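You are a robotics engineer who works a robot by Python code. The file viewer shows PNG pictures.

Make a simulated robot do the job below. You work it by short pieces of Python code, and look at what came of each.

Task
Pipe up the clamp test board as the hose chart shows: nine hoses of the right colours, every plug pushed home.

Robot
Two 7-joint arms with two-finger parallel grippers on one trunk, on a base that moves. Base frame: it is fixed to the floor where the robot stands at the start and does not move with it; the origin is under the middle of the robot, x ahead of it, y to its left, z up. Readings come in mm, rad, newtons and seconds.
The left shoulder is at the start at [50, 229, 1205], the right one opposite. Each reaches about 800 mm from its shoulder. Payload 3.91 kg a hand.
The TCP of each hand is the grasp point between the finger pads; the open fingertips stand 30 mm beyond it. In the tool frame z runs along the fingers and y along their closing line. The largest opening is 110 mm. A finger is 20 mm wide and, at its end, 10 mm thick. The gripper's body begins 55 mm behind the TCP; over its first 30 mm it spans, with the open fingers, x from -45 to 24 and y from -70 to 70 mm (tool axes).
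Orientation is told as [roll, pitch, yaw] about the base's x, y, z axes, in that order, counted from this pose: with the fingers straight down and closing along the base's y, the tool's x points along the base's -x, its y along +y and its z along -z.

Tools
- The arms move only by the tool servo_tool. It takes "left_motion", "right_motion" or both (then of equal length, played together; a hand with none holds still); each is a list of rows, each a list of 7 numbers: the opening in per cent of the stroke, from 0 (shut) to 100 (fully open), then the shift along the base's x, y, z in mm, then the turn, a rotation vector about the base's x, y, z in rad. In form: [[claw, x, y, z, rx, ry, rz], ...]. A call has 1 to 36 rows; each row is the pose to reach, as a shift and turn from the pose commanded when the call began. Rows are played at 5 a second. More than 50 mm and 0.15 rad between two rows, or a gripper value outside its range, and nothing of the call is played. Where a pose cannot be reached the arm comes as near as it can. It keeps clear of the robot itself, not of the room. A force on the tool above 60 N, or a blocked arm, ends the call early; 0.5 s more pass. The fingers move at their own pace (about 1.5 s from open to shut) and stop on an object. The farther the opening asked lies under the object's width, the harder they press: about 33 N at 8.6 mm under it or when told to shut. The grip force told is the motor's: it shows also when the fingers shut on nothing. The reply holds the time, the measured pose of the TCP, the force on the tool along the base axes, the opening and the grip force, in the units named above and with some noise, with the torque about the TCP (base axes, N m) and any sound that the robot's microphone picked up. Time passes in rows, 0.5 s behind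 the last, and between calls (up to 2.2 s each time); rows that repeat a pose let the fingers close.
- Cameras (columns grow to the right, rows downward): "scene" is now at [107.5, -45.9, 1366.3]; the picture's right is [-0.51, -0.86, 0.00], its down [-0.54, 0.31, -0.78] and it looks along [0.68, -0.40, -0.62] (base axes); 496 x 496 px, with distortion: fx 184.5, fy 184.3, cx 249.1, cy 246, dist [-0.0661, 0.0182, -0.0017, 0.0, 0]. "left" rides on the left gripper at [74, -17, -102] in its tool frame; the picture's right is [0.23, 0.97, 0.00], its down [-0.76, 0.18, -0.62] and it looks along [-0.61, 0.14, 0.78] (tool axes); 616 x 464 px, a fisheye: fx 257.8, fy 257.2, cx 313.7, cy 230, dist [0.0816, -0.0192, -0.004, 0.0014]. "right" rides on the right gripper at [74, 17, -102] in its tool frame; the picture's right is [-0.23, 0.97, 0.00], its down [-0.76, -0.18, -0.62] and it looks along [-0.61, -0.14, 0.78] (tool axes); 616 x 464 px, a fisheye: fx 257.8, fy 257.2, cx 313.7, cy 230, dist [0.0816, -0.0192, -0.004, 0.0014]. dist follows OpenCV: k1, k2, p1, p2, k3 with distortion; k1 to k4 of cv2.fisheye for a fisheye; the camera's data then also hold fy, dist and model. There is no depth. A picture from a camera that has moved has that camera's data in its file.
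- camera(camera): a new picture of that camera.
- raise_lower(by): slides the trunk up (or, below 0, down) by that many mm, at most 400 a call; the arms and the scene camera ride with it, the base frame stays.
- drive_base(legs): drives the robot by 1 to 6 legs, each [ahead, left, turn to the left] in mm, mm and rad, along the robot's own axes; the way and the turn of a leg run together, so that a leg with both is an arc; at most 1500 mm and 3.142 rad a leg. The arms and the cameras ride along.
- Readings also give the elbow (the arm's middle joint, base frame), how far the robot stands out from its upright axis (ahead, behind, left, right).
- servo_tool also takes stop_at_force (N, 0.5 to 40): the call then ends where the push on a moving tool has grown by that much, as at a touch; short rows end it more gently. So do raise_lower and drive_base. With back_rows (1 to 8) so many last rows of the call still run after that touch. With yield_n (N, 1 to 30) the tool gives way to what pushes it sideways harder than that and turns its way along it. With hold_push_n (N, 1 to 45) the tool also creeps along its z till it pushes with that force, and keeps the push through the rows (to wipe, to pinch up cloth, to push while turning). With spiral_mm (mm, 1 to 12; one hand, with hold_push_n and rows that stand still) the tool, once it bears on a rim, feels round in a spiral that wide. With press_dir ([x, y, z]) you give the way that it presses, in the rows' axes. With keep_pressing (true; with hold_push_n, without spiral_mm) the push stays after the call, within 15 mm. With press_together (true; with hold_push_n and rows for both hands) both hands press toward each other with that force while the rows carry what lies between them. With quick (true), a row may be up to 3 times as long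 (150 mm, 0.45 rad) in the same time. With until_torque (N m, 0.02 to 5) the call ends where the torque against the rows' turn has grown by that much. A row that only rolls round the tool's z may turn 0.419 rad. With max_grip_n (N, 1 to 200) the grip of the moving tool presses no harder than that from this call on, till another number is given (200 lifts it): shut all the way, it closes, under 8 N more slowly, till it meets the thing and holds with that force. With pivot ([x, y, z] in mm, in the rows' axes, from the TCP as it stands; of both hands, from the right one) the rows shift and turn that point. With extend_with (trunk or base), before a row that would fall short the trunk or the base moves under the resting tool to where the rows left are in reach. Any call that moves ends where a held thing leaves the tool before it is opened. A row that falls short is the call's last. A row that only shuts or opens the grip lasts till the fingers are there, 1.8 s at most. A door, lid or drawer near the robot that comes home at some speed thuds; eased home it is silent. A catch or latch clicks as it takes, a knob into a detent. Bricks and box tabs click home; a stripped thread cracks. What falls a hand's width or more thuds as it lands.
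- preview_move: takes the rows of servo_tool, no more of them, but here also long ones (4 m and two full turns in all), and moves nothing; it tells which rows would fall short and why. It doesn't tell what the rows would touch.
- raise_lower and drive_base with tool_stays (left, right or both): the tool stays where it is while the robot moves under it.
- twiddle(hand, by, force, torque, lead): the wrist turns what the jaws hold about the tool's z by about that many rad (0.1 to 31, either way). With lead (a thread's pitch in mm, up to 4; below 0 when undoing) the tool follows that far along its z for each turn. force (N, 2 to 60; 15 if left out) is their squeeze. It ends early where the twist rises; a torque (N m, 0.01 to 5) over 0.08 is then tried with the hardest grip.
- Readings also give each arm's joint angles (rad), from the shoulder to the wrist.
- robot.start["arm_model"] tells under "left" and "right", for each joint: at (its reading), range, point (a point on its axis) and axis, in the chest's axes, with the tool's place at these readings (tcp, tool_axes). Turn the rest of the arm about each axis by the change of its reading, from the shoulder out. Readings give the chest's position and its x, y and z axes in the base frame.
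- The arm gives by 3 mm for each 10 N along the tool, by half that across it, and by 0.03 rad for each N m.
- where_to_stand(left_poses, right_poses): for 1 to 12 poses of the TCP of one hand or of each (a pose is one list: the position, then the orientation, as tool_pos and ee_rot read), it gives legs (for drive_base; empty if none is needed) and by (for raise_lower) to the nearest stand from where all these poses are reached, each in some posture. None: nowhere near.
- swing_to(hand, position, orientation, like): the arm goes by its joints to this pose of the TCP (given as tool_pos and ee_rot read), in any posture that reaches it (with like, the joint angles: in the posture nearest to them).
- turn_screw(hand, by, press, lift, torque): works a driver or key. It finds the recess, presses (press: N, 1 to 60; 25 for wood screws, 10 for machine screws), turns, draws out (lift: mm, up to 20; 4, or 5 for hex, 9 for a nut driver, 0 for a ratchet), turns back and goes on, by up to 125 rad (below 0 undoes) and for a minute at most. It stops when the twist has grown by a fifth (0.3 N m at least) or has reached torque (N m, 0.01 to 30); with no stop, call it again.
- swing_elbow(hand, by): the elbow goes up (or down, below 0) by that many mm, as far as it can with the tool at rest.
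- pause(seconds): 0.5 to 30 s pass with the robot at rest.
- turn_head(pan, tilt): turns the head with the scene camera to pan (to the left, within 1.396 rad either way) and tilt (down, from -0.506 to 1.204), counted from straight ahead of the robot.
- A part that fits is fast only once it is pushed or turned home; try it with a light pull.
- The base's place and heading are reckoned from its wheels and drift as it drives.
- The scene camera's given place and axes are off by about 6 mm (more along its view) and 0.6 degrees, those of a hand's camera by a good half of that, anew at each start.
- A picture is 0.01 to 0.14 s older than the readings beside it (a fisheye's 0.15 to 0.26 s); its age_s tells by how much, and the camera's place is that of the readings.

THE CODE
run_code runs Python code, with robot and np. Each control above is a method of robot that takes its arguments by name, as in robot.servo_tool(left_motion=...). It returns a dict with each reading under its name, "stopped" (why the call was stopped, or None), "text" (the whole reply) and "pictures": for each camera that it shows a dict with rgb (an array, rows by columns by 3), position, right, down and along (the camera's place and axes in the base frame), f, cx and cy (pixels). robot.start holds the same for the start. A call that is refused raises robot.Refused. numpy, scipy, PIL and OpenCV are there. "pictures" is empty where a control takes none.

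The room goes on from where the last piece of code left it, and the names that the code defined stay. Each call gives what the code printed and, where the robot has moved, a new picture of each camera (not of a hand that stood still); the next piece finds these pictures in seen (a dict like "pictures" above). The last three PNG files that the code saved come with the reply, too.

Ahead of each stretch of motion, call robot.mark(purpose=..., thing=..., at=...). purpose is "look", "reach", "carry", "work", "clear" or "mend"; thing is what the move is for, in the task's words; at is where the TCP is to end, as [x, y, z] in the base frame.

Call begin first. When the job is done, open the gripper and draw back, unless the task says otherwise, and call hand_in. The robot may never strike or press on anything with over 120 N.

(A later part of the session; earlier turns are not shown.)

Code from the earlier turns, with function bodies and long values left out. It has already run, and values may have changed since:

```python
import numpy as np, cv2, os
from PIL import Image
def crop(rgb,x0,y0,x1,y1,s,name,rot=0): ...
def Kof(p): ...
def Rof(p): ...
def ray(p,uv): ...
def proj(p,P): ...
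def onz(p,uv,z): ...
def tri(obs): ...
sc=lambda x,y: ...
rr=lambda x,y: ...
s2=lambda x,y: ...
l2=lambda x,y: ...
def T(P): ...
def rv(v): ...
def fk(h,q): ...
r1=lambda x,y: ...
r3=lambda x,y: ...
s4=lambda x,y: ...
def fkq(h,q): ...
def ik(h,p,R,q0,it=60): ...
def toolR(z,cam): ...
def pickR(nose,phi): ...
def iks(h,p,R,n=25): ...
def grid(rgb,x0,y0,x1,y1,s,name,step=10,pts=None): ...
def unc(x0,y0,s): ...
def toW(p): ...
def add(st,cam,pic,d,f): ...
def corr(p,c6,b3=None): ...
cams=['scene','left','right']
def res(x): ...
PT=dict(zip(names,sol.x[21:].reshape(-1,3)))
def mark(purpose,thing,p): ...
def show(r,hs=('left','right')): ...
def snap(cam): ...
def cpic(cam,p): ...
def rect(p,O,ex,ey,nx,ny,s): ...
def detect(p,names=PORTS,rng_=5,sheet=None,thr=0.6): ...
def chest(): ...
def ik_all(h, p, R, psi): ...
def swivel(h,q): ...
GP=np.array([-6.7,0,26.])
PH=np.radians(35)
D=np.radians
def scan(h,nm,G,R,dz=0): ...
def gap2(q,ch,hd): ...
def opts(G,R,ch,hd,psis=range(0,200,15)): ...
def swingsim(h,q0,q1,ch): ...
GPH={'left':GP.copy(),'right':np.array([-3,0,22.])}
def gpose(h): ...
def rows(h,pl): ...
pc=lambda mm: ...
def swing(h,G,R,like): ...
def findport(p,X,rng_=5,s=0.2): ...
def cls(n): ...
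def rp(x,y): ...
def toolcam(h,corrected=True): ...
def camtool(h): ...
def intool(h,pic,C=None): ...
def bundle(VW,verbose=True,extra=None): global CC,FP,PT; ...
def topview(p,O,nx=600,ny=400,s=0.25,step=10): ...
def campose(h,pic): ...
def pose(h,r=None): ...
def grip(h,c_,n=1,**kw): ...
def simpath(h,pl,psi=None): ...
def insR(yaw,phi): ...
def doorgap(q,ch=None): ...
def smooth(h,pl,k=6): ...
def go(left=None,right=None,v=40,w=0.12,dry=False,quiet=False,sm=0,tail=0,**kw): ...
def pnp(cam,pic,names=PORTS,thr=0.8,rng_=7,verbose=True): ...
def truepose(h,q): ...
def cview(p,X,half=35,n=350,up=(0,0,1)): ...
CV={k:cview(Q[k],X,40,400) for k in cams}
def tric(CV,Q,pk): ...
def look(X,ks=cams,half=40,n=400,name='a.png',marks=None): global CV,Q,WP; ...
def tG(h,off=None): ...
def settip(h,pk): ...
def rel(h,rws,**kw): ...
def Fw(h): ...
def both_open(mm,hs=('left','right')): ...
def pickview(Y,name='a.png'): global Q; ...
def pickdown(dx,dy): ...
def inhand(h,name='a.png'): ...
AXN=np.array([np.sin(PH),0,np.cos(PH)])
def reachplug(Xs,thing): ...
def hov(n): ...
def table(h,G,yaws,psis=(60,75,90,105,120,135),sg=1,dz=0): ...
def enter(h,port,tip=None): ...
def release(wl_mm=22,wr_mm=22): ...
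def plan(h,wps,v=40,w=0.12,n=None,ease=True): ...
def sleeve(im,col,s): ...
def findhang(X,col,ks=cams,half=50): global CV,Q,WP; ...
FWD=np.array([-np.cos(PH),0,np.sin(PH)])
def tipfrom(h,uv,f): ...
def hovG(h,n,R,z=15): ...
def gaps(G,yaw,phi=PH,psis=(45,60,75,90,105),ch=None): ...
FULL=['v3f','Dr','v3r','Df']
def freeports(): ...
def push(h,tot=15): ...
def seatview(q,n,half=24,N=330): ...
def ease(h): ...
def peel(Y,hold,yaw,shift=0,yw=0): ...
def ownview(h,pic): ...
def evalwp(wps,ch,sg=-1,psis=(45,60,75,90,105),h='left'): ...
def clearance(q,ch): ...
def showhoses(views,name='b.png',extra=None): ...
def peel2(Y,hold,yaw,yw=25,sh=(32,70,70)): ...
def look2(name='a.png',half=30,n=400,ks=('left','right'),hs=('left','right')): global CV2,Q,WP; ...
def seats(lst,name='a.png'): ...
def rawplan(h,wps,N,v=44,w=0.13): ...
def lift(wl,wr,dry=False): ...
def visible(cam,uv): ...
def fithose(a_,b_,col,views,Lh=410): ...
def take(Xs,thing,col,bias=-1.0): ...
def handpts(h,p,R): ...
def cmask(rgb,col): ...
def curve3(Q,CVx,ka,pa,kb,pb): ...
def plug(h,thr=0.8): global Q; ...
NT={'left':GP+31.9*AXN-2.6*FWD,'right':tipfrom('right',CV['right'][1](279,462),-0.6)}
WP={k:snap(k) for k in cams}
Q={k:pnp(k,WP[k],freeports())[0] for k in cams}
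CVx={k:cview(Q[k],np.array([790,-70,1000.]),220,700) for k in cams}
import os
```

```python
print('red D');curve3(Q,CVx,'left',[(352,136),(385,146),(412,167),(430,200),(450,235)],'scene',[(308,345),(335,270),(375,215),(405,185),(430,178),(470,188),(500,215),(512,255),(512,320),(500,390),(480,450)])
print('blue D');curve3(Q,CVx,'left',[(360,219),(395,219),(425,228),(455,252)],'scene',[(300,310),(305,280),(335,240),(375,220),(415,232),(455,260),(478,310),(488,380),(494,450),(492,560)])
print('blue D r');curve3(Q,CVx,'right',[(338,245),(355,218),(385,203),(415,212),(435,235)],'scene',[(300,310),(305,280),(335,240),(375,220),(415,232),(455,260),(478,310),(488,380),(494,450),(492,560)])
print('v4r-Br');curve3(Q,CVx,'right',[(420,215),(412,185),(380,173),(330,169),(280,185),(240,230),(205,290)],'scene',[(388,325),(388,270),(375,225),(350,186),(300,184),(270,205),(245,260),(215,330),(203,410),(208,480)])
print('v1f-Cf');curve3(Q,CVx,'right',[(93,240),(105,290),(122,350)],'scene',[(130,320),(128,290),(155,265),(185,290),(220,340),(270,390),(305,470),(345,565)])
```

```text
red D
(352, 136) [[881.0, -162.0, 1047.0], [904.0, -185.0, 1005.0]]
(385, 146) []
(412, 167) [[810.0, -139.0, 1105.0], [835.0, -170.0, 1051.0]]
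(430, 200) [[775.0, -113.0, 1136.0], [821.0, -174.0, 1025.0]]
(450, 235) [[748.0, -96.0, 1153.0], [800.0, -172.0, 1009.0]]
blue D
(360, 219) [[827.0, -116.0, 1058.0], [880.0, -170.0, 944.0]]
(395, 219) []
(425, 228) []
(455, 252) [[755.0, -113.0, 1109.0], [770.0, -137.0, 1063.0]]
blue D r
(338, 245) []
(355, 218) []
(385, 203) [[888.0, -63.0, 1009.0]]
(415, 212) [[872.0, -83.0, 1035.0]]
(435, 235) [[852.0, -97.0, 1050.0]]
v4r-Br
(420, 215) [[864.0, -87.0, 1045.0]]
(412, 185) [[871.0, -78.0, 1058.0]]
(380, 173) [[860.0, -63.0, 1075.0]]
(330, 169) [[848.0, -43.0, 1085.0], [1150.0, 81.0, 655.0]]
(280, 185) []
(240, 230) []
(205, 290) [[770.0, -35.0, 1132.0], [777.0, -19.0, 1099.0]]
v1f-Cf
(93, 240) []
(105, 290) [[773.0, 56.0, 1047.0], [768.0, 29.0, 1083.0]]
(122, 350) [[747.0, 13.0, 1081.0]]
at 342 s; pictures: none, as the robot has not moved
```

```python
RL=insR(D(-3),PH);RR_=insR(D(85),PH)
hl=hovG('left','Bf',RL);hr=hovG('right','v4f',RR_)
wl=[([765,25,1335],insR(D(-20),PH),0),([745,-5,1215],insR(D(-12),PH),0),([690,5,1140],insR(D(-8),PH),0),([658,18,1040],RL,0),(hl,RL,0,5)]
wr=[([868,-115,1150],insR(D(75),PH),0),([878,-208,1085],RR_,0),([868,-215,985],RR_,0),([850,-160,962],RR_,0),(hr,RR_,0,4)]
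pls=go(left=wl,right=wr,v=32,dry=True,sm=1,tail=2)
for (pl,Rl,_),(pr,Rr,_) in zip(pls['left'],pls['right']):
    a=pl+Rl@GPH['left'];b=pr+Rr@GPH['right'];print(a.round(),b.round(),round(np.linalg.norm(a-b)))
evalwp(wl,chest())
```

```text
23 rows every row is in reach
  gaps {60: 188, 75: 177, 90: 181}
[ 748.   60. 1459.] [ 841.   -2. 1168.] 312
[ 755.   51. 1429.] [ 849.  -28. 1166.] 291
[ 760.   43. 1400.] [ 856.  -54. 1162.] 274
[ 764.   35. 1371.] [ 861.  -78. 1158.] 260
[ 765.   27. 1342.] [ 866. -102. 1153.] 250
[ 764.   18. 1312.] [ 869. -126. 1147.] 243
[ 760.    9. 1282.] [ 873. -153. 1136.] 245
[ 755.    0. 1252.] [ 875. -179. 1120.] 253
[ 747.   -5. 1223.] [ 877. -199. 1102.] 264
[ 736.   -4. 1197.] [ 878. -208. 1083.] 274
[ 715.   -1. 1173.] [ 877. -211. 1057.] 290
[ 695.    4. 1149.] [ 874. -213. 1027.] 307
[ 682.    8. 1122.] [ 871. -215.  999.] 317
[ 669.   12. 1091.] [ 867. -214.  981.] 319
[ 661.   16. 1061.] [ 858. -190.  969.] 300
[ 658.   18. 1035.] [ 851. -162.  962.] 274
[ 658.   19. 1013.] [ 846. -146.  961.] 255
[659.  19. 992.] [ 843. -131.  959.] 239
[661.  19. 973.] [ 840. -118.  958.] 226
[666.  20. 957.] [ 838. -108.  958.] 214
[673.  20. 943.] [ 837. -102.  958.] 205
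[673.  20. 943.] [ 837. -102.  958.] 205
[673.  20. 943.] [ 837. -102.  958.] 205
   [ 765   25 1335]  221( 2.2 -1.1)  189( 2.0 -1.2)  177( 1.8 -1.4)  181( 1.7 -1.6)  202( 1.5 -1.8)
   [ 745   -5 1215]  223( 1.8 -1.0)  198( 1.7 -1.2)  188( 1.5 -1.4)  198( 1.4 -1.6)  223( 1.3 -1.9)
   [ 690    5 1140]  225( 1.5 -1.0)  197( 1.4 -1.2)  186( 1.3 -1.5)  194( 1.3 -1.7)  216( 1.1 -1.9)
   [ 658   18 1040]  263( 1.1 -1.1)  233( 1.0 -1.3)  210( 1.0 -1.5)  200( 0.9 -1.7)  202( 0.8 -1.9)
   [673.  20. 943.]  278( 0.7 -1.1)  250( 0.7 -1.3)  223( 0.6 -1.4)  195( 0.6 -1.6)  179( 0.5 -1.7)
at 342 s; pictures: scene
```

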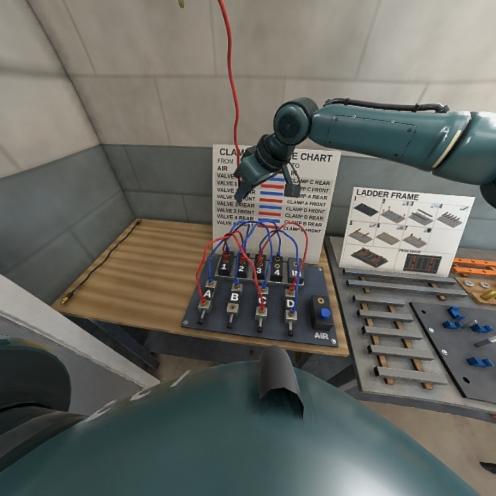

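```python
wl=[([768,20,1335],insR(D(-20),PH),0),([752,-15,1220],insR(D(-12),PH),0),([712,-22,1160],insR(D(-8),PH),0),([668,-5,1105],RL,0),([657,18,1020],RL,0),(hl,RL,0,4)]
pls=go(left=wl,right=wr,v=32,dry=True,sm=1,tail=2)
dd=[round(np.linalg.norm(pl+Rl@GPH['left']-pr-Rr@GPH['right'])) for (pl,Rl,_),(pr,Rr,_) in zip(pls['left'],pls['right'])];print(dd)
if max(dd[3:])<312:
    mark('carry','red hose valve 4 front to clamp B front',hr-RR_@GPH['right'])
    r=go(left=wl,right=wr,v=32,sm=1,tail=2)
    look2(n=450)
```

```text
23 rows every row is in reach
  gaps {60: 193, 75: 181, 90: 185}
[312, 291, 273, 259, 248, 241, 241, 248, 255, 261, 271, 285, 305, 313, 296, 273, 257, 240, 226, 214, 205, 205, 205]
at 342 s; pictures: scene
```

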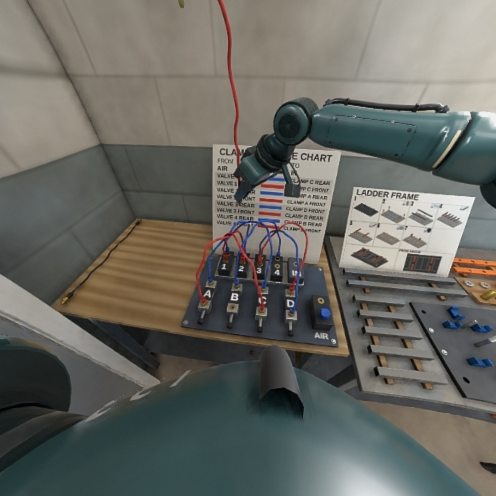

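```python
mark('carry','red hose valve 4 front to clamp B front',hr-RR_@GPH['right'])
r=go(left=wl,right=wr,v=32,sm=1,tail=2)
look2(n=450)
```

```text
t 347.0 stopped: None chest [ 292.9  -68.1 1232.8]
  left [653.9  19.2 963.1] z [ 0.574 -0.03  -0.818] x [-0.817  0.042 -0.575] F [-0.2  0.2  0.7] M [-0.02  0.01  0.  ] w 12.1 33.5 elb [ 635.  251. 1294.] q [1.831, 0.346, -2.306, 2.365, 0.675, -1.274, 2.244]
  right [ 834.1 -117.2  974.2] z [ 0.054  0.573 -0.818] x [-0.074 -0.814 -0.576] F [ 0.4 -1.  -0.3] M [-0.01  0.    0.01] w 11.8 33.0 elb [ 615. -438. 1190.] q [1.422, 0.534, -1.669, 1.384, 1.908, -0.902, -0.801]
  >> left joints allow a turn about the tool's z of: [5.585, -2.443]
  >> right joints allow a turn about the tool's z of: [4.189, -2.094]
   left G [674.3  18.1 945.7] aim [672.9  19.7 943. ] psi 59
   right G [ 835.5 -102.2  957.9] aim [ 836.9 -101.7  957.5] psi 87
   doorgap 250
left 1 rings rms 0.01 shift [-0.3  0.9 -0.3] rot [0.2 0.6 0.2]
right 2 rings rms 0.04 shift [-0.7 -1.3  1.6] rot [-0.1  1.2 -0.2]
left tip [671.4  19.3 913.4] port [670.3  19.8 896.1]
right tip [ 834.5 -104.   929.3] port [ 836.8 -102.3  912.3]
at 347 s; pictures: scene, right, left, a.png
```

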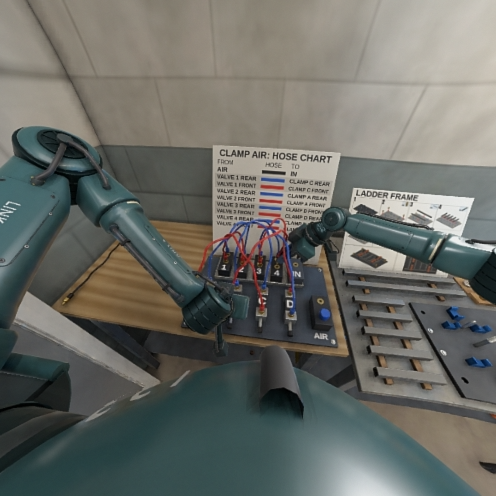

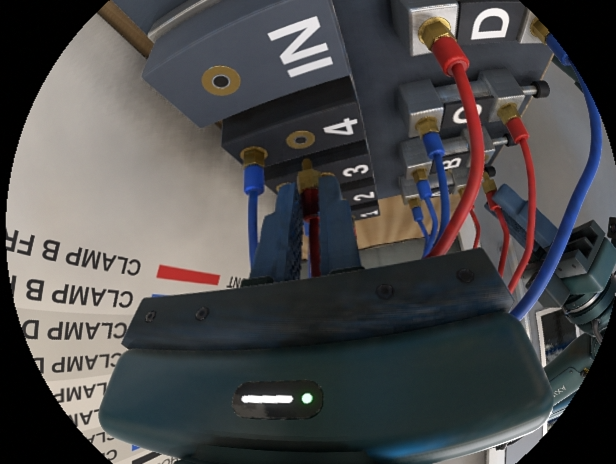

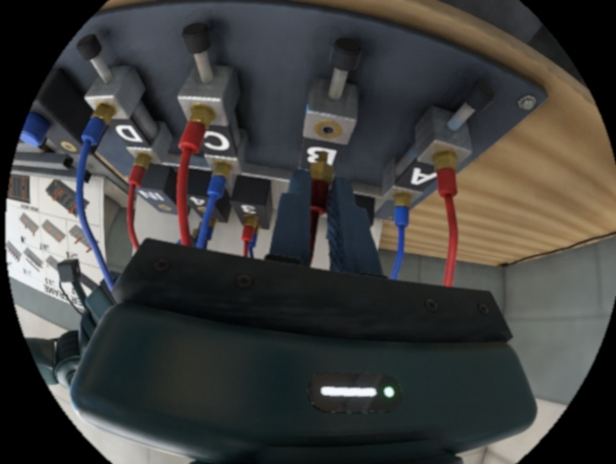

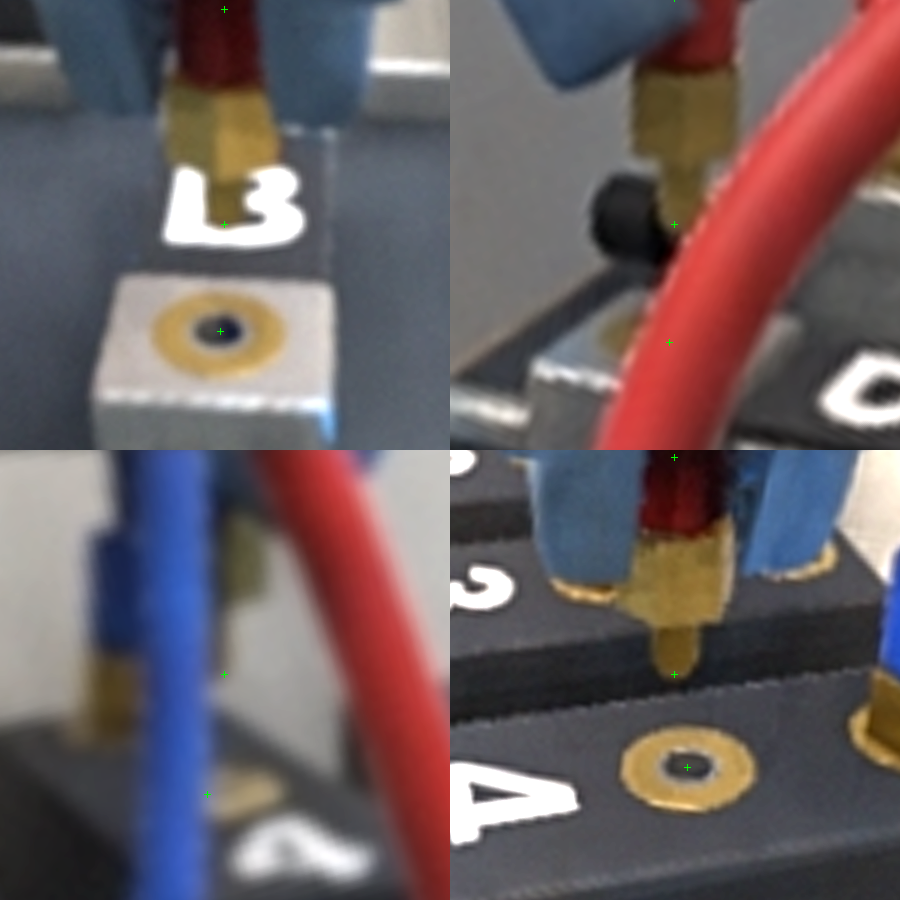

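```python
def settipx(h,own,xo):
    o='left' if h=='right' else 'right';best=None
    for y in np.arange(170,280,1.):
        X,e=tri([(Q[h],CV2[h][h][1](*own)),(Q[o],CV2[h][o][1](xo,y))]);s=sum(np.linalg.norm(x) for x in e)
        d=ray(Q[o],CV2[h][o][1](xo,y));d2=ray(Q[h],CV2[h][h][1](*own));n=np.cross(d,d2);s=abs((Q[o]['position']-Q[h]['position'])@n/np.linalg.norm(n))
        if best is None or s<best[0]: best=(s,y,X)
    X=best[2];p,R=truepose(h,Q[h]);nt=R.T@(X-p);print(h,'y',best[1],'tip',X.round(1),'along',round(float((nt-GPH[h])@AXN),1),'f',round(float((nt-GPH[h])@FWD),1));return nt
ntl=settipx('left',(225,223),232);ntr=settipx('right',(226,222),213)
NT['left']=(NT['left']+2*ntl)/3;NT['right']=(NT['right']+ntr)/2
okr=plug('right');print(okr)
if okr: okl=plug('left');print(okl)
```

```text
left y 229.0 tip [672.5  19.3 912.9] along 32.4 f -1.5
right y 229.0 tip [ 835.  -102.5  928.7] along 30.8 f 0.9
right 2 rings rms 0.04 shift [-0.7 -1.3  1.6] rot [-0.1  1.2 -0.2]
right t 348.9 G [ 838.2 -103.3  939.9] F [-0.6 -2.5  0.5] w 11.8 | stopped in row 6 (right hand): the force on the tool changed by as much as was asked; the commanded pose now lies on the row's line, as far along as the tool got []
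depth by reading 1.4
right 1 rings rms 0.01 shift [-1.1 -0.3 -1. ] rot [0.5 0.3 0.3]
  tip off by [ 0.4 -1.3 -4. ]
False
at 349 s; pictures: scene, right
```

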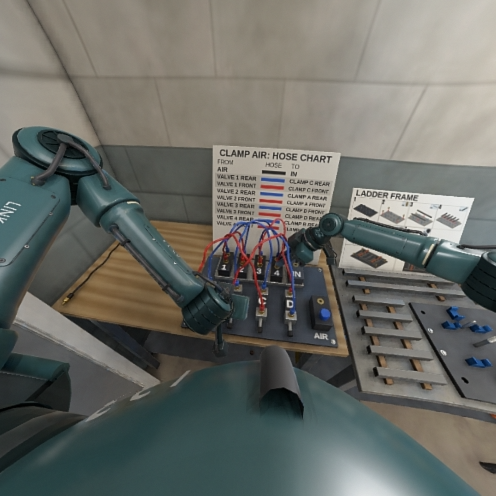

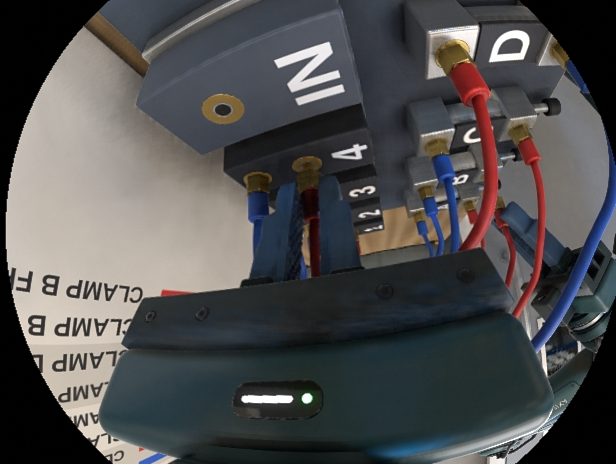

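```python
look2(n=500,half=20,hs=('right',))
```

```text
left 2 rings rms 0.01 shift [ 0.3  0.7 -0.9] rot [0.3 1.1 0.9]
right 1 rings rms 0.01 shift [-1.1 -0.3 -1. ] rot [0.5 0.3 0.3]
right tip [ 837.2 -103.5  908.3] port [ 836.8 -102.3  912.3]
at 349 s; pictures: a.png
```

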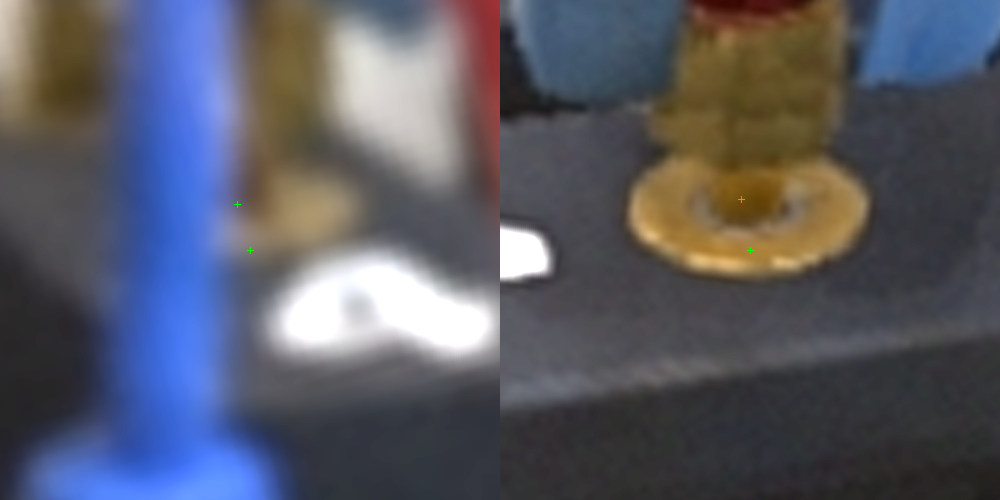

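```python
if push('right',15.5):
    ease('right');FULL.append('v4f');print('right home')
    okl=plug('left');print(okl)
```

```text
right t 350.6 G [ 837.3 -102.9  932.3] F [-4.2 -4.2 12.8] w 11.9 | None ['heard: snap']
right t 351.0 G [ 835.7 -101.9  931.7] F [-1.8 -3.2  6. ] w 11.8 | None []
right home
left 1 rings rms 0.01 shift [ 0.8 -0.8  0.9] rot [-0.7 -0.6 -0.2]
left t 352.5 G [670.2  20.8 925.4] F [ 1.3 -1.1  4.5] w 12.1 | None []
depth by reading 1.9
left no rings
  tip off by [-1.7  1.  -2.9]
False
at 353 s; pictures: scene, right, left
```

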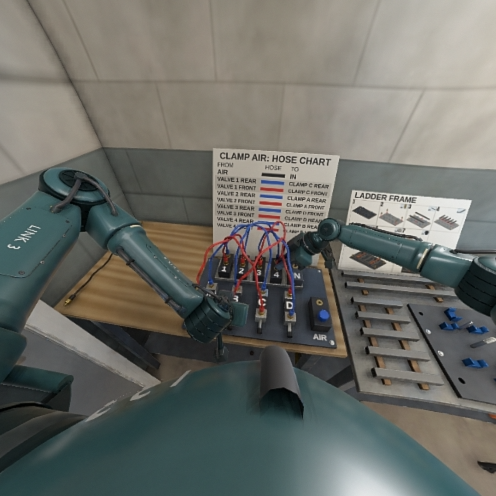

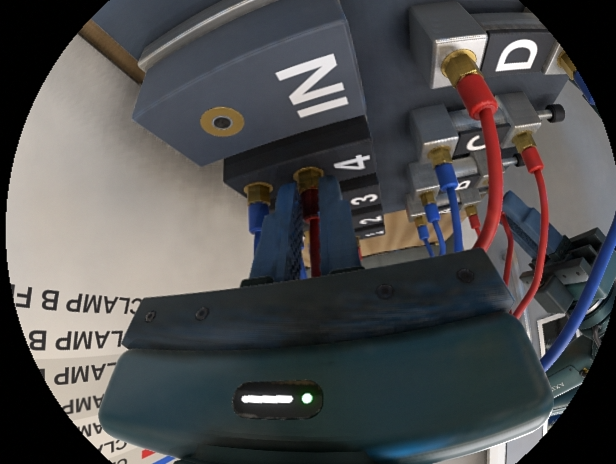

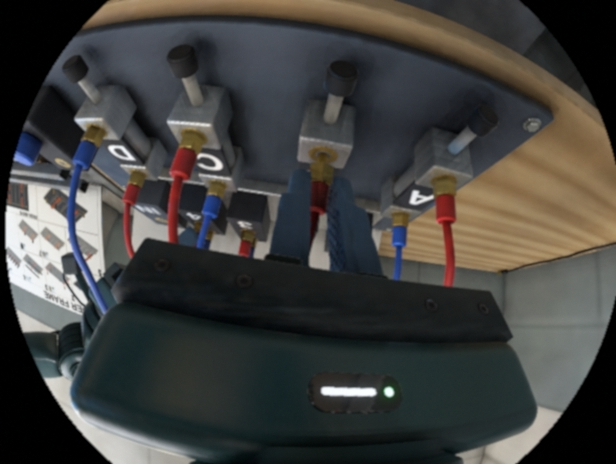

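```python
look2(n=500,half=20,hs=('left',))
```

```text
left 1 rings rms 0.01 shift [ 0.9 -0.9  1.3] rot [-0.8 -0.7 -0.2]
right 1 rings rms 0.01 shift [ 1.7 -1.6 -0.6] rot [ 0.4 -0.7 -0.2]
left tip [669.6  19.8 894.6] port [670.3  19.8 896.1]
at 353 s; pictures: a.png
```

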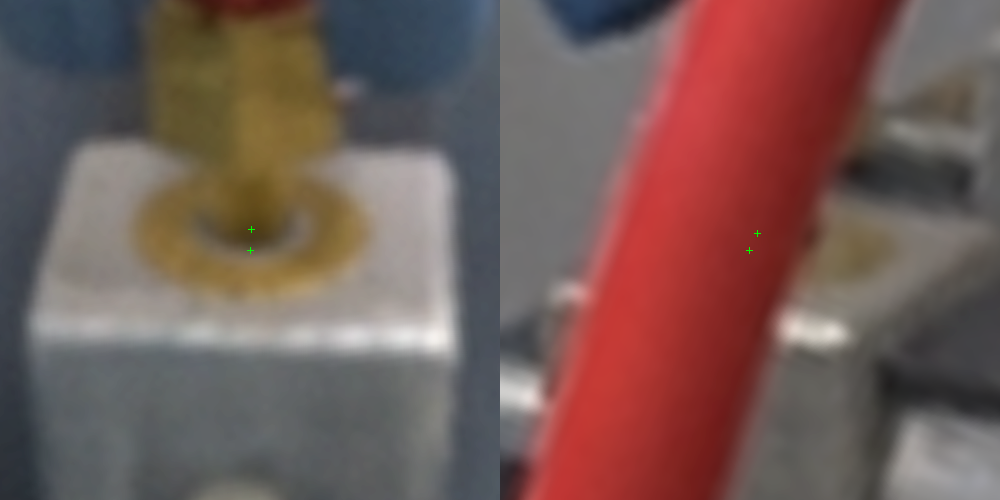

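```python
sn=push('left',15)
if sn: ease('left');FULL.append('Bf')
print(sn)
seats([('left','Bf'),('left','Af'),('left','Cf'),('left','Df'),('right','v4f'),('right','v4r'),('right','Dr'),('right','Cr')])
```

```text
left t 354.0 G [671.2  20.2 917.2] F [-4.   5.8 23.2] w 12.1 | None ['heard: snap']
left t 354.5 G [672.4  21.1 917.2] F [-0.8  0.6 -2.2] w 12.1 | None []
True
left no rings
right 1 rings rms 0.01 shift [ 1.5 -1.4 -0.5] rot [ 0.4 -0.7 -0.2]
at 355 s; pictures: scene, left, a.png
```

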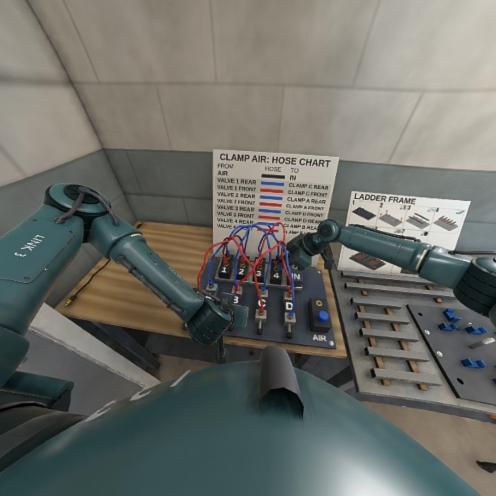

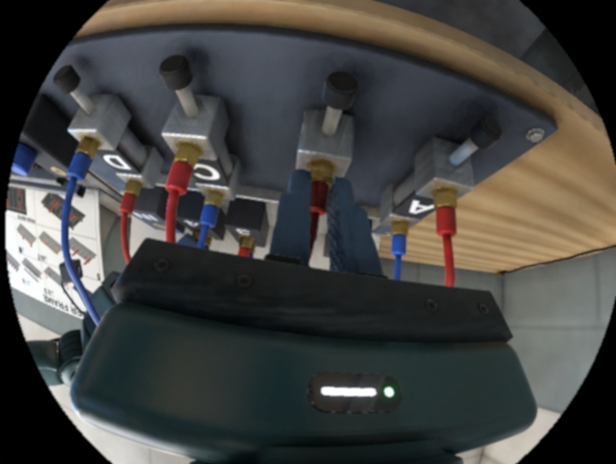

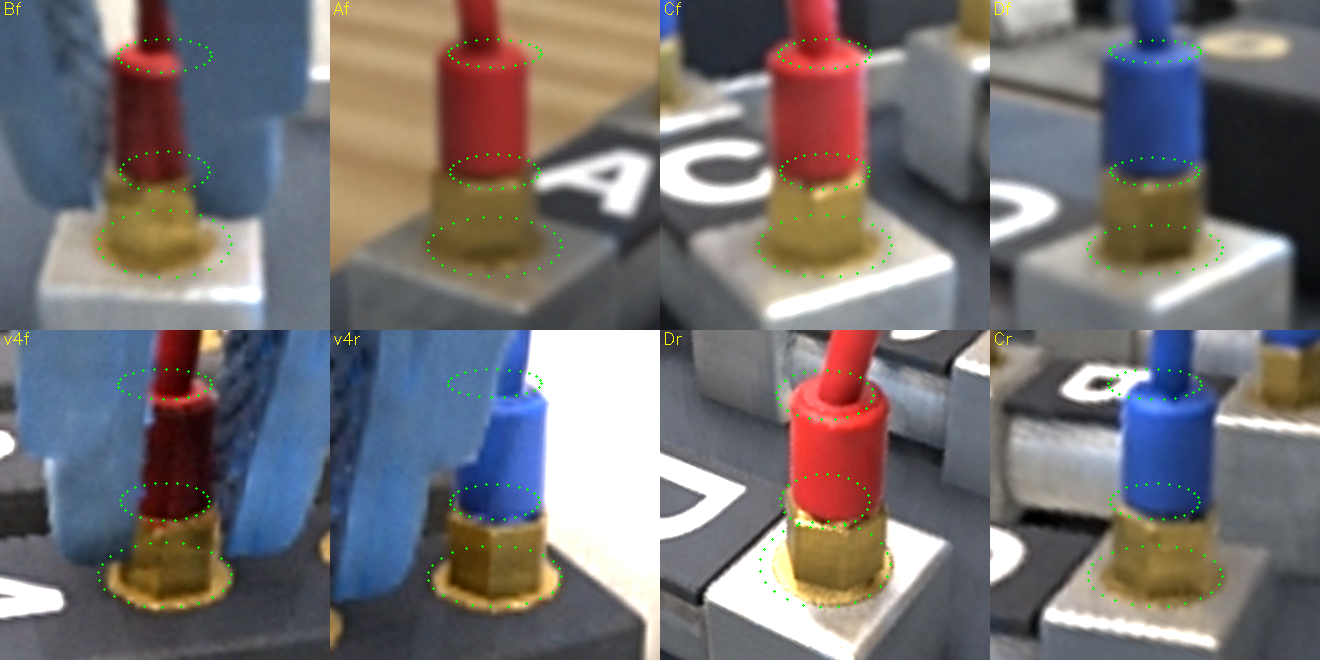

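```python
r=rel('left',[(0,[0,0,-2]),(0,[0,0,-3.5])])
mark('clear','red hose valve 4 front to clamp B front',pose('left')[0])
release(24,20)
def seats2(lst,name='a.png',half=20,N=400,qq=None):
    qq={} if qq is None else qq;ims=[]
    for cam,n in lst:
        if cam not in qq: qq[cam]=pnp(cam,snap(cam),freeports(),verbose=False)[0]
        X=PT[n]+[0,0,11];im,back,fwd=cview(qq[cam],X,half,N);im=np.clip(im.astype(np.float32)*min(2.5,110/max(20,np.median(im))),0,255).astype(np.uint8).copy()
        c=qq[cam]['position']-PT[n];u=np.r_[c[:2]/np.linalg.norm(c[:2]),0]
        ys=[fwd(PT[n]+u*rad+[0,0,z])[1] for rad,z in ((10,0),(6.5,12),(6.5,30))];s=(fwd(PT[n]+u*6.5+[0,0,12])[1]-fwd(PT[n]+u*6.5+[0,0,13])[1])
        for y in ys: cv2.line(im,(20,int(round(y))),(110,int(round(y))),(0,255,0),1);cv2.line(im,(N-110,int(round(y))),(N-20,int(round(y))),(0,255,0),1)
        cv2.putText(im,'%s %s'%(n,cam),(3,14),0,.55,(255,255,0),1);ims.append(im);print(n,cam,np.round(ys),'ring-sleeve',round(ys[0]-ys[1],1),'px/mm',round(s,1),'dist',round(np.linalg.norm(c)))
    while len(ims)%4: ims.append(ims[0]*0)
    Image.fromarray(np.vstack([np.hstack(ims[i:i+4]) for i in range(0,len(ims),4)])).save(name)
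seats2([('left','Bf'),('left','Af'),('left','Cf'),('left','Df'),('right','v4f'),('right','v4r'),('right','Dr'),('right','Cr')])
```

```text
left t 355.1 G [671.9  20.4 917.8] F [-2.7  4.5  7.1] w 12.1 | None []
open 24.0 19.5 None [0.5 0.3 0.1] [ 0.6 -0.3 -0.5]
Bf left [347. 221.  46.] ring-sleeve 125.5 px/mm 9.2 dist 162
Af left [344. 216.  38.] ring-sleeve 127.4 px/mm 9.5 dist 187
Cf left [345. 218.  41.] ring-sleeve 126.9 px/mm 9.4 dist 179
Df left [339. 211.  31.] ring-sleeve 128.3 px/mm 9.8 dist 228
v4f right [346. 219.  42.] ring-sleeve 126.6 px/mm 9.4 dist 159
v4r right [345. 217.  39.] ring-sleeve 127.4 px/mm 9.5 dist 170
Dr right [349. 233.  74.] ring-sleeve 116.1 px/mm 8.1 dist 142
Cr right [344. 218.  42.] ring-sleeve 126.5 px/mm 9.4 dist 207
at 357 s; pictures: scene, right, left, a.png
```

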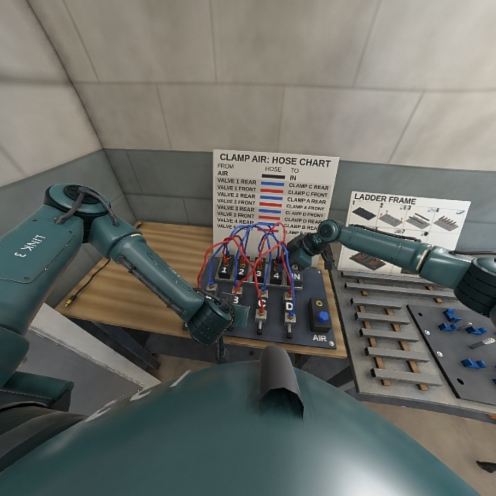

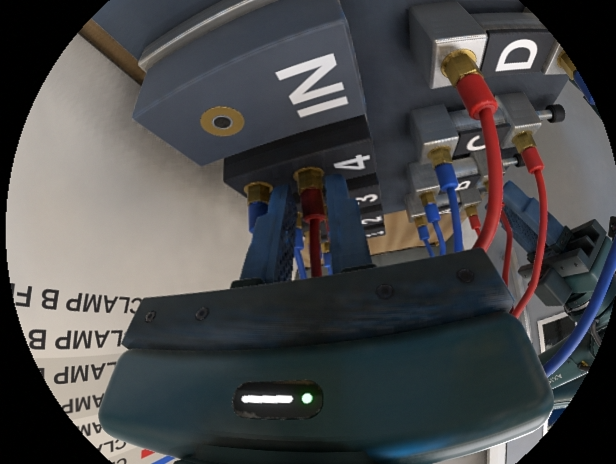

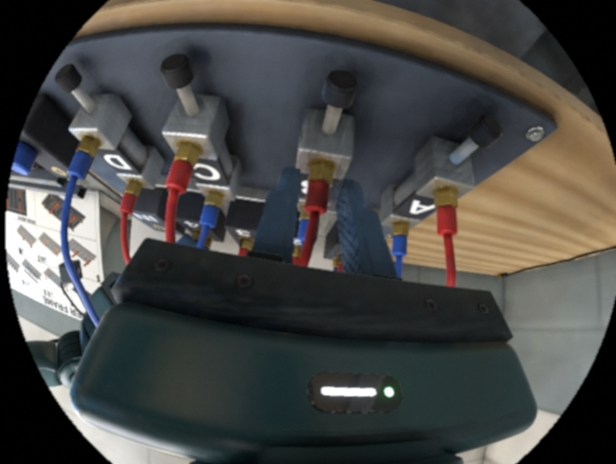

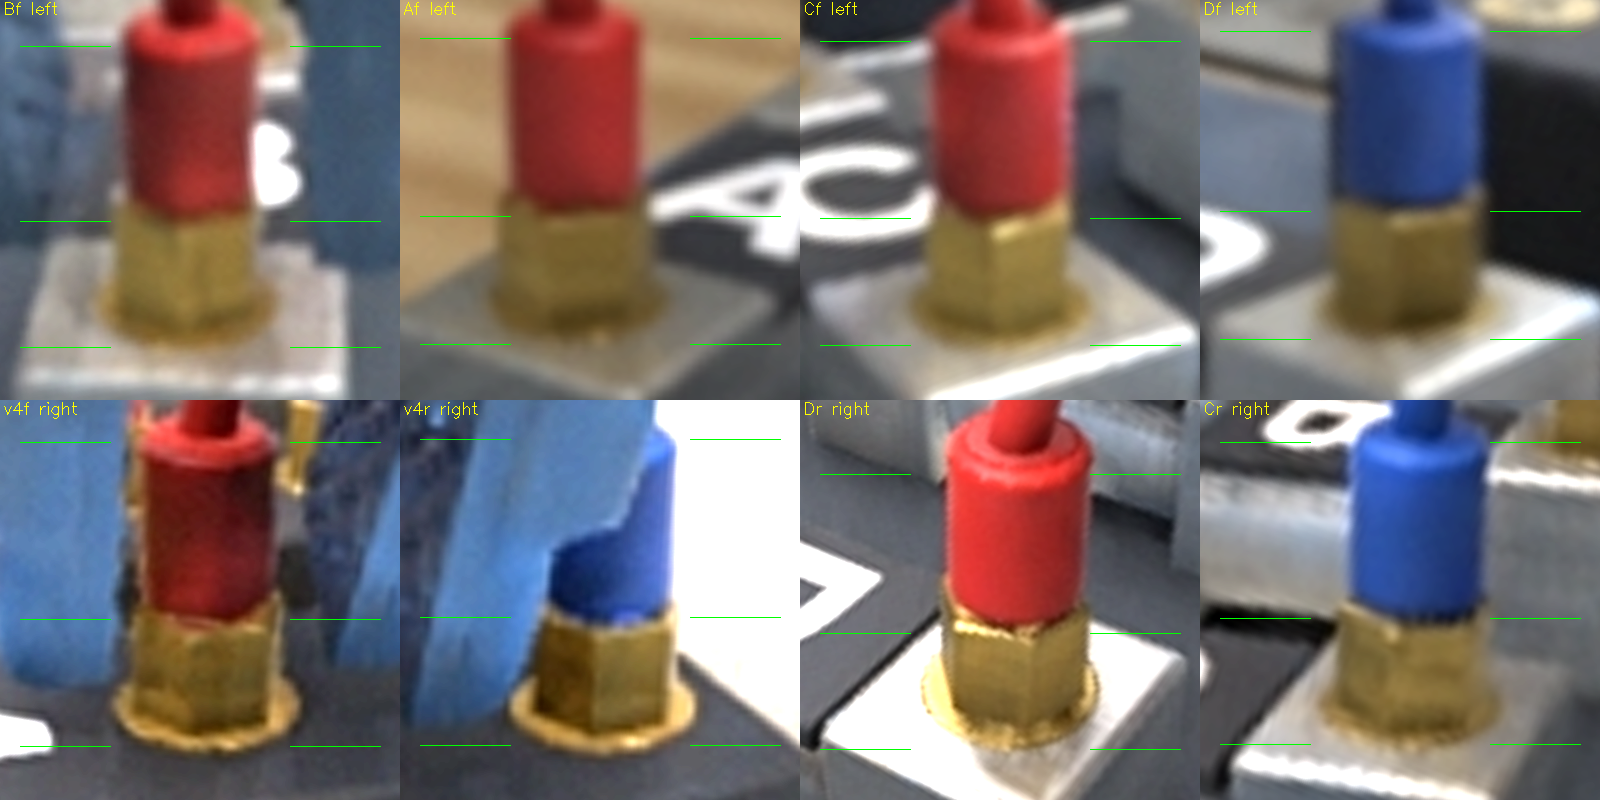

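```python
print(chest())
def pickRy(th,phi=PH): return pickR([-np.cos(D(th)),-np.sin(D(th)),0],phi)
for th in (-12,-15,-18,-22):
    R=pickRy(th);l=np.array([-np.sin(D(th)),np.cos(D(th)),0]);G=np.array([637.5,577,858])-31*l
    cs=[G-R@GP+R@np.array([x,y,z]) for x in (-45,24) for y in (-70,70) for z in (-55,-85)]
    print(th,G.round(1),'body Ymax',max(c[1] for c in cs).round(1),'zmin',min(c[2] for c in cs).round(1))
    for cz in (1240,1210,1180,1150):
        print('   chest',cz,end='');evalwp([(G,R),],[293,-68,cz],psis=(30,45,60,75,90))
for yaw in (-15,0,10):
    R=insR(D(yaw),PH);print('AIR yaw',yaw,end='');evalwp([(PT['AIR']+[0,0,21],R)],chest(),psis=(30,45,60,75,90))
for yaw in (80,90,100):
    R=insR(D(yaw),PH);print('IN yaw',yaw,end='');evalwp([(PT['IN']+[0,0,21],R)],chest(),h='right')
```

```text
[ 292.9398  -68.2762 1246.9   ]
-12 [631.1 546.7 858. ] body Ymax 605.0 zmin 873.1
   chest 1240   [631. 547. 858.]        -               -               -               -               -       
   chest 1210   [631. 547. 858.]        -               -               -               -               -       
   chest 1180   [631. 547. 858.]  101( 2.0 -1.8)  101( 1.7 -1.9)  101( 1.4 -1.9)  101( 1.2 -2.0)        -       
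   chest 1150   [631. 547. 858.]        -         101( 1.7 -1.9)  101( 1.5 -2.0)        -               -       
-15 [629.5 547.1 858. ] body Ymax 602.1 zmin 873.1
   chest 1240   [629. 547. 858.]        -               -               -               -               -       
   chest 1210   [629. 547. 858.]  109( 1.9 -1.8)  109( 1.7 -1.8)  109( 1.4 -1.9)  109( 1.1 -1.9)  109( 0.9 -1.9)
   chest 1180   [629. 547. 858.]  109( 1.9 -1.8)  109( 1.7 -1.8)  107( 1.4 -1.9)  103( 1.2 -2.0)        -       
   chest 1150   [629. 547. 858.]        -         103( 1.7 -1.9)   95( 1.5 -2.0)        -               -       
-18 [627.9 547.5 858. ] body Ymax 599.0 zmin 873.1
   chest 1240   [628. 548. 858.]        -               -               -               -               -       
   chest 1210   [628. 548. 858.]  117( 1.9 -1.7)  117( 1.7 -1.8)  114( 1.4 -1.9)  111( 1.1 -1.9)  111( 0.9 -2.0)
   chest 1180   [628. 548. 858.]        -         108( 1.7 -1.8)   99( 1.4 -1.9)   94( 1.2 -2.0)        -       
   chest 1150   [628. 548. 858.]        -          99( 1.7 -1.8)   89( 1.5 -1.9)        -               -       
-22 [625.9 548.3 858. ] body Ymax 594.9 zmin 873.1
   chest 1240   [626. 548. 858.]  128( 1.9 -1.7)  126( 1.6 -1.7)  121( 1.4 -1.8)  119( 1.1 -1.8)  118( 0.8 -1.9)
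   chest 1210   [626. 548. 858.]  122( 1.9 -1.7)  111( 1.6 -1.7)  103( 1.4 -1.8)   99( 1.1 -1.9)   98( 0.9 -2.0)
   chest 1180   [626. 548. 858.]        -         101( 1.6 -1.8)   92( 1.4 -1.9)   86( 1.2 -2.0)        -       
   chest 1150   [626. 548. 858.]        -          94( 1.7 -1.8)   84( 1.4 -1.9)        -               -       
AIR yaw -15   [ 728. -239.  923.]        -               -         311( 1.0 -1.1)  311( 0.9 -1.2)  311( 0.7 -1.3)
AIR yaw 0   [ 728. -239.  923.]        -               -               -         311( 0.9 -1.3)  311( 0.8 -1.5)
AIR yaw 10   [ 728. -239.  923.]        -               -               -               -         311( 0.8 -1.5)
IN yaw 80   [ 856. -167.  933.]        -         ok ( 2.5 -0.7)  ok ( 2.2 -0.8)  ok ( 1.9 -0.9)  ok ( 1.7 -1.1)
IN yaw 90   [ 856. -167.  933.]        -         ok ( 2.6 -0.8)  ok ( 2.3 -0.9)  ok ( 2.0 -1.0)  ok ( 1.8 -1.2)
IN yaw 100   [ 856. -167.  933.]        -         ok ( 2.6 -1.0)  ok ( 2.3 -1.1)  ok ( 2.1 -1.2)  ok ( 1.8 -1.3)
at 357 s; pictures: none, as the robot has not moved
```

```python
Gl,Rl=gpose('left');Gr,Rr=gpose('right');R85=insR(D(85),PH)
GD=PT['Dr']+[0,0,21.5]
wl=[(Gl-55*Rl[:,2],insR(D(-3),PH),pc(24),3),([640,25,1060],insR(D(-3),D(18)),pc(30)),([655,110,1150],insR(D(-5),D(-8)),pc(50)),([700,270,1130],insR(D(-12),D(-30)),pc(75)),([680,420,1030],pickRy(-18,D(40)),pc(90))]
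wr=[(Gr-50*Rr[:,2],R85,pc(20),3),([826,-198,988],R85,pc(24)),([755,-200,982],R85,pc(28)),(GD-45*R85[:,2],R85,pc(28),3)]
print(np.round(wr[-1][0]));evalwp(wl,chest());evalwp(wr,chest(),h='right')
pls=go(left=wl,right=wr,v=36,dry=True,sm=1,tail=2)
```

```text
[ 744. -174.  954.]
   [640.  22. 963.]  286( 0.7 -1.2)  259( 0.7 -1.4)  232( 0.6 -1.5)  203( 0.5 -1.7)  182( 0.4 -1.8)
   [ 640   25 1060]  243( 1.6 -0.9)  208( 1.5 -1.1)  188( 1.4 -1.4)  184( 1.3 -1.6)  194( 1.2 -1.9)
   [ 655  110 1150]  193( 2.4 -1.3)  156( 2.3 -1.4)  134( 2.1 -1.6)  129( 2.0 -1.8)        -       
   [ 700  270 1130]  169( 2.4 -1.7)  138( 2.2 -1.8)  117( 2.1 -2.0)        -               -       
   [ 680  420 1030]        -               -               -               -               -       
   [ 834. -132.  972.]        -         ok ( 2.5 -0.7)  ok ( 2.1 -0.8)  ok ( 1.9 -1.0)  ok ( 1.7 -1.1)
   [ 826 -198  988]        -         ok ( 2.5 -0.7)  ok ( 2.2 -0.9)  ok ( 1.9 -1.0)  ok ( 1.7 -1.2)
   [ 755 -200  982]  ok ( 2.8 -0.5)  ok ( 2.3 -0.6)  ok ( 2.0 -0.8)  ok ( 1.8 -1.0)  ok ( 1.6 -1.2)
   [ 744. -174.  954.]        -         ok ( 2.2 -0.5)  ok ( 1.9 -0.7)  ok ( 1.7 -0.9)  ok ( 1.6 -1.1)
22 rows every row is in reach
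  gaps {60: 125, 75: 119, 90: 114}
at 357 s; pictures: scene
```

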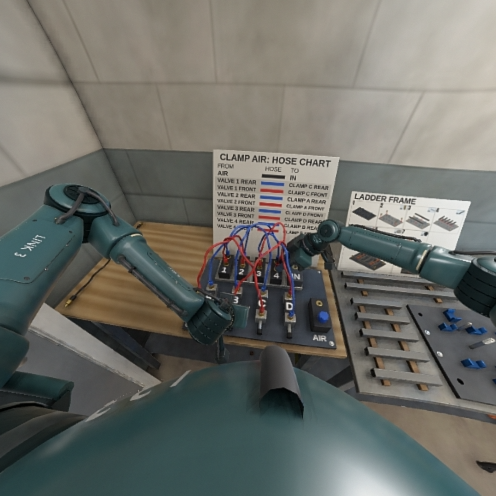

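```python
wl[-1]=([700,400,1060],insR(D(-16),D(-36)),pc(90))
pls=go(left=wl,right=wr,v=36,dry=True,sm=1,tail=2)
mark('reach','black hose for AIR to IN',np.array(wl[-1][0])-wl[-1][1]@GP)
r=go(left=wl,right=wr,v=36,sm=1,tail=2)
seats2([('right','Dr'),('right','Df'),('right','Cr'),('right','Cf'),('right','v4f'),('right','v4r'),('right','v3f'),('right','v3r')])
```

```text
21 rows every row is in reach
  gaps {60: 110, 75: 115, 90: 115}
t 361.1 stopped: None chest [ 293.9  -68.  1248.9]
  left [ 710.8  395.4 1081.1] z [-0.563  0.162 -0.811] x [-0.779  0.224  0.585] F [-0.4 -0.4  0.1] M [0.03 0.01 0.05] w 90.9 0.2 elb [ 528.  408. 1296.] q [1.883, 0.965, -2.138, 1.251, 1.791, -1.965, -0.079]
  right [ 741.3 -187.9  966.7] z [ 0.053  0.57  -0.82 ] x [-0.071 -0.817 -0.573] F [-0.6 -0.3  0. ] M [-0.01  0.   -0.01] w 27.5 0.1 elb [ 549. -525. 1198.] q [1.342, 0.881, -1.682, 1.81, 1.752, -0.822, -0.717]
  >> left joints allow a turn about the tool's z of: [2.793, -3.142]
  >> right joints allow a turn about the tool's z of: [4.363, -2.269]
   left G [ 701.4  398.1 1056.1] aim [ 700  400 1060] psi 70
   right G [ 742.7 -172.9  950.4] aim [ 743.7 -174.3  954.5] psi 86
   doorgap 97
Dr right [348. 226.  62.] ring-sleeve 121.5 px/mm 8.7 dist 198
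Df right [348. 226.  62.] ring-sleeve 121.5 px/mm 8.7 dist 198
Cr right [342. 215.  41.] ring-sleeve 126.6 px/mm 9.5 dist 271
Cf right [342. 215.  41.] ring-sleeve 126.6 px/mm 9.5 dist 271
v4f right [340. 212.  34.] ring-sleeve 127.6 px/mm 9.7 dist 260
v4r right [338. 210.  32.] ring-sleeve 127.7 px/mm 9.7 dist 279
v3f right [336. 208.  29.] ring-sleeve 127.7 px/mm 9.8 dist 309
v3r right [335. 207.  28.] ring-sleeve 127.7 px/mm 9.8 dist 325
at 361 s; pictures: scene, right, left, a.png
```

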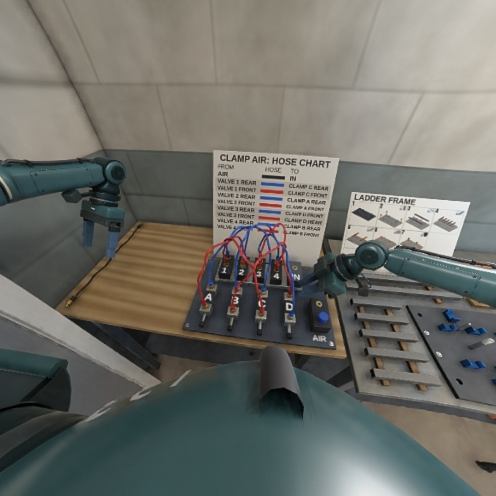

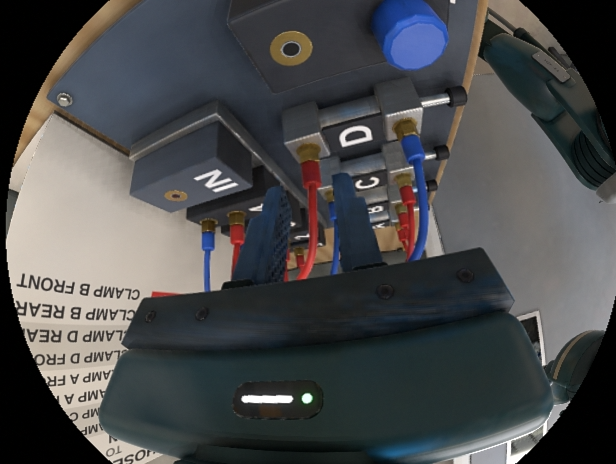

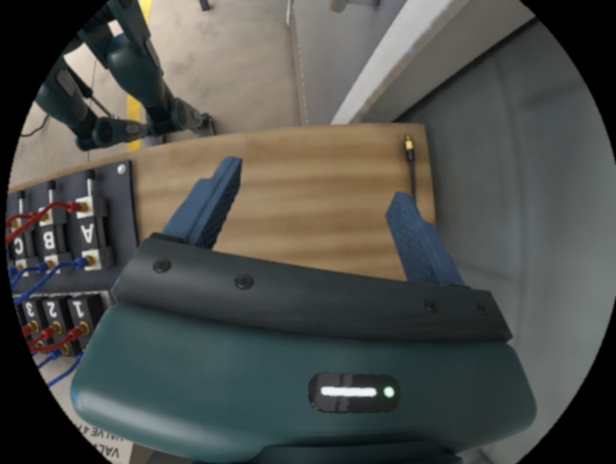

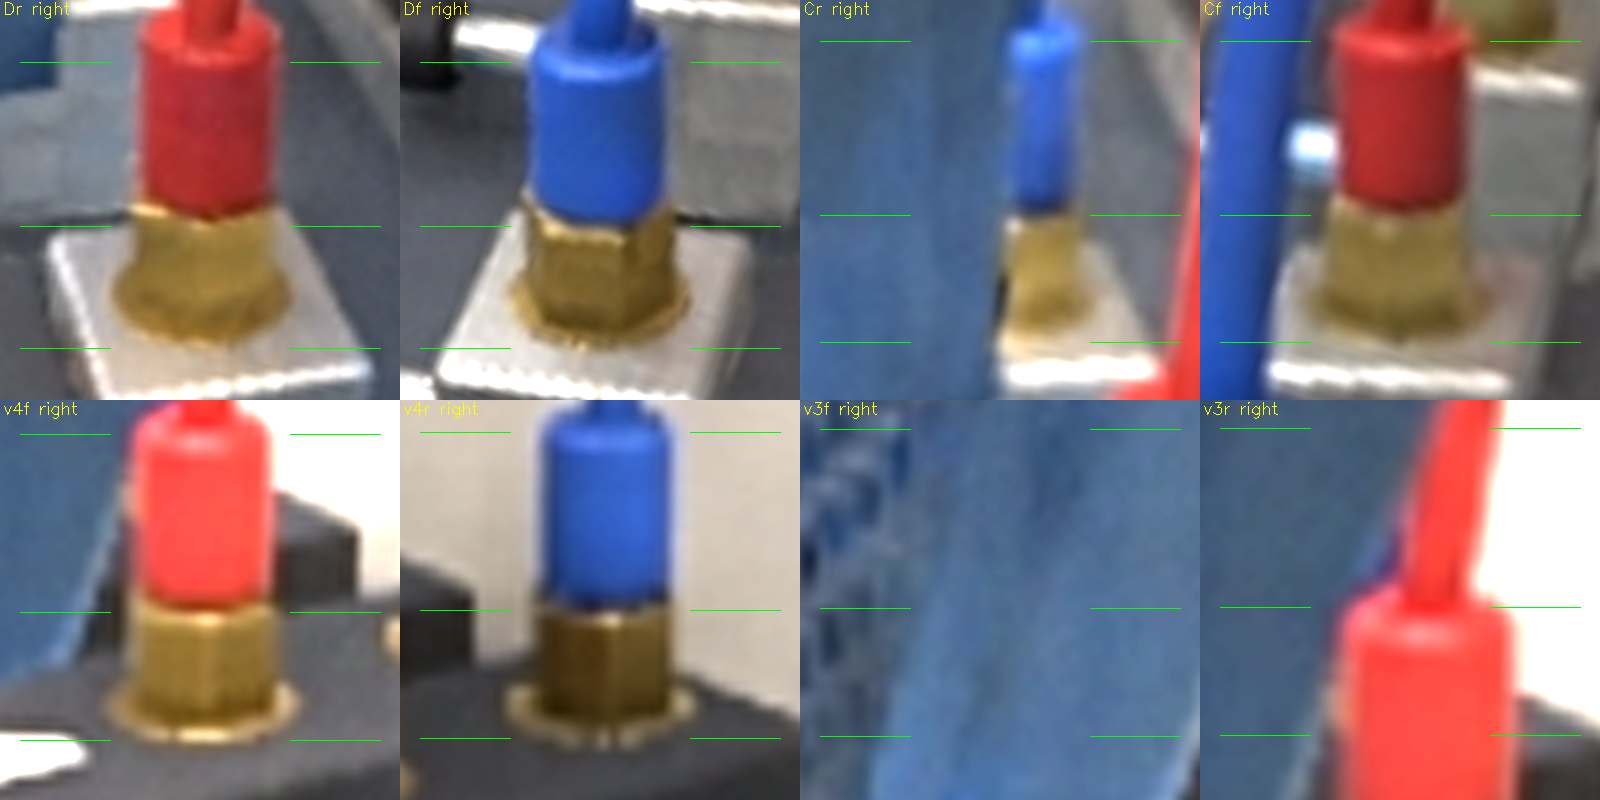

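```python
Q['right']=pnp('right',snap('right'),freeports())[0];QK1=Q['right']
d=GD-tG('right');print(d.round(1))
mark('mend','high plug on clamp D rear',pose('right')[0]+d)
r=rel('right',[(pc(26),d*[.7,.35,.35]),(pc(24),d*[1,.7,.7]),(pc(22),d),(pc(22),d)],stop_at_force=5)
Q['right']=pnp('right',snap('right'),freeports())[0];QK2=Q['right'];print(tG('right'),GD)
CK1=cview(QK1,np.array([690,-240,915.]),35,500);CK2=cview(QK2,np.array([690,-240,915.]),35,500);C3=cview(QK2,GD,35,500)
im=C3[0].copy();cv2.drawMarker(im,tuple(int(round(v)) for v in C3[2](tG('right'))),(0,255,0),cv2.MARKER_CROSS,9,1)
Image.fromarray(np.hstack([CK1[0],CK2[0],im])).save('a.png')
```

```text
right 2 rings rms 0.05 shift [ 0.4 -1.1 -0.1] rot [-0.4  2.7 -3.1]
[  3.3  25.3 -32.8]
right t 363.2 G [ 746.2 -147.1  917.2] F [-0.  -0.7  0.1] w 22.1 | None []
right 2 rings rms 0.03 shift [ 0.7 -1.4  0.5] rot [-0.6  1.9 -2.6]
[ 746.6897 -148.3419  917.8304] [ 745.9869 -148.5773  917.5927]
at 363 s; pictures: scene, right, a.png
```

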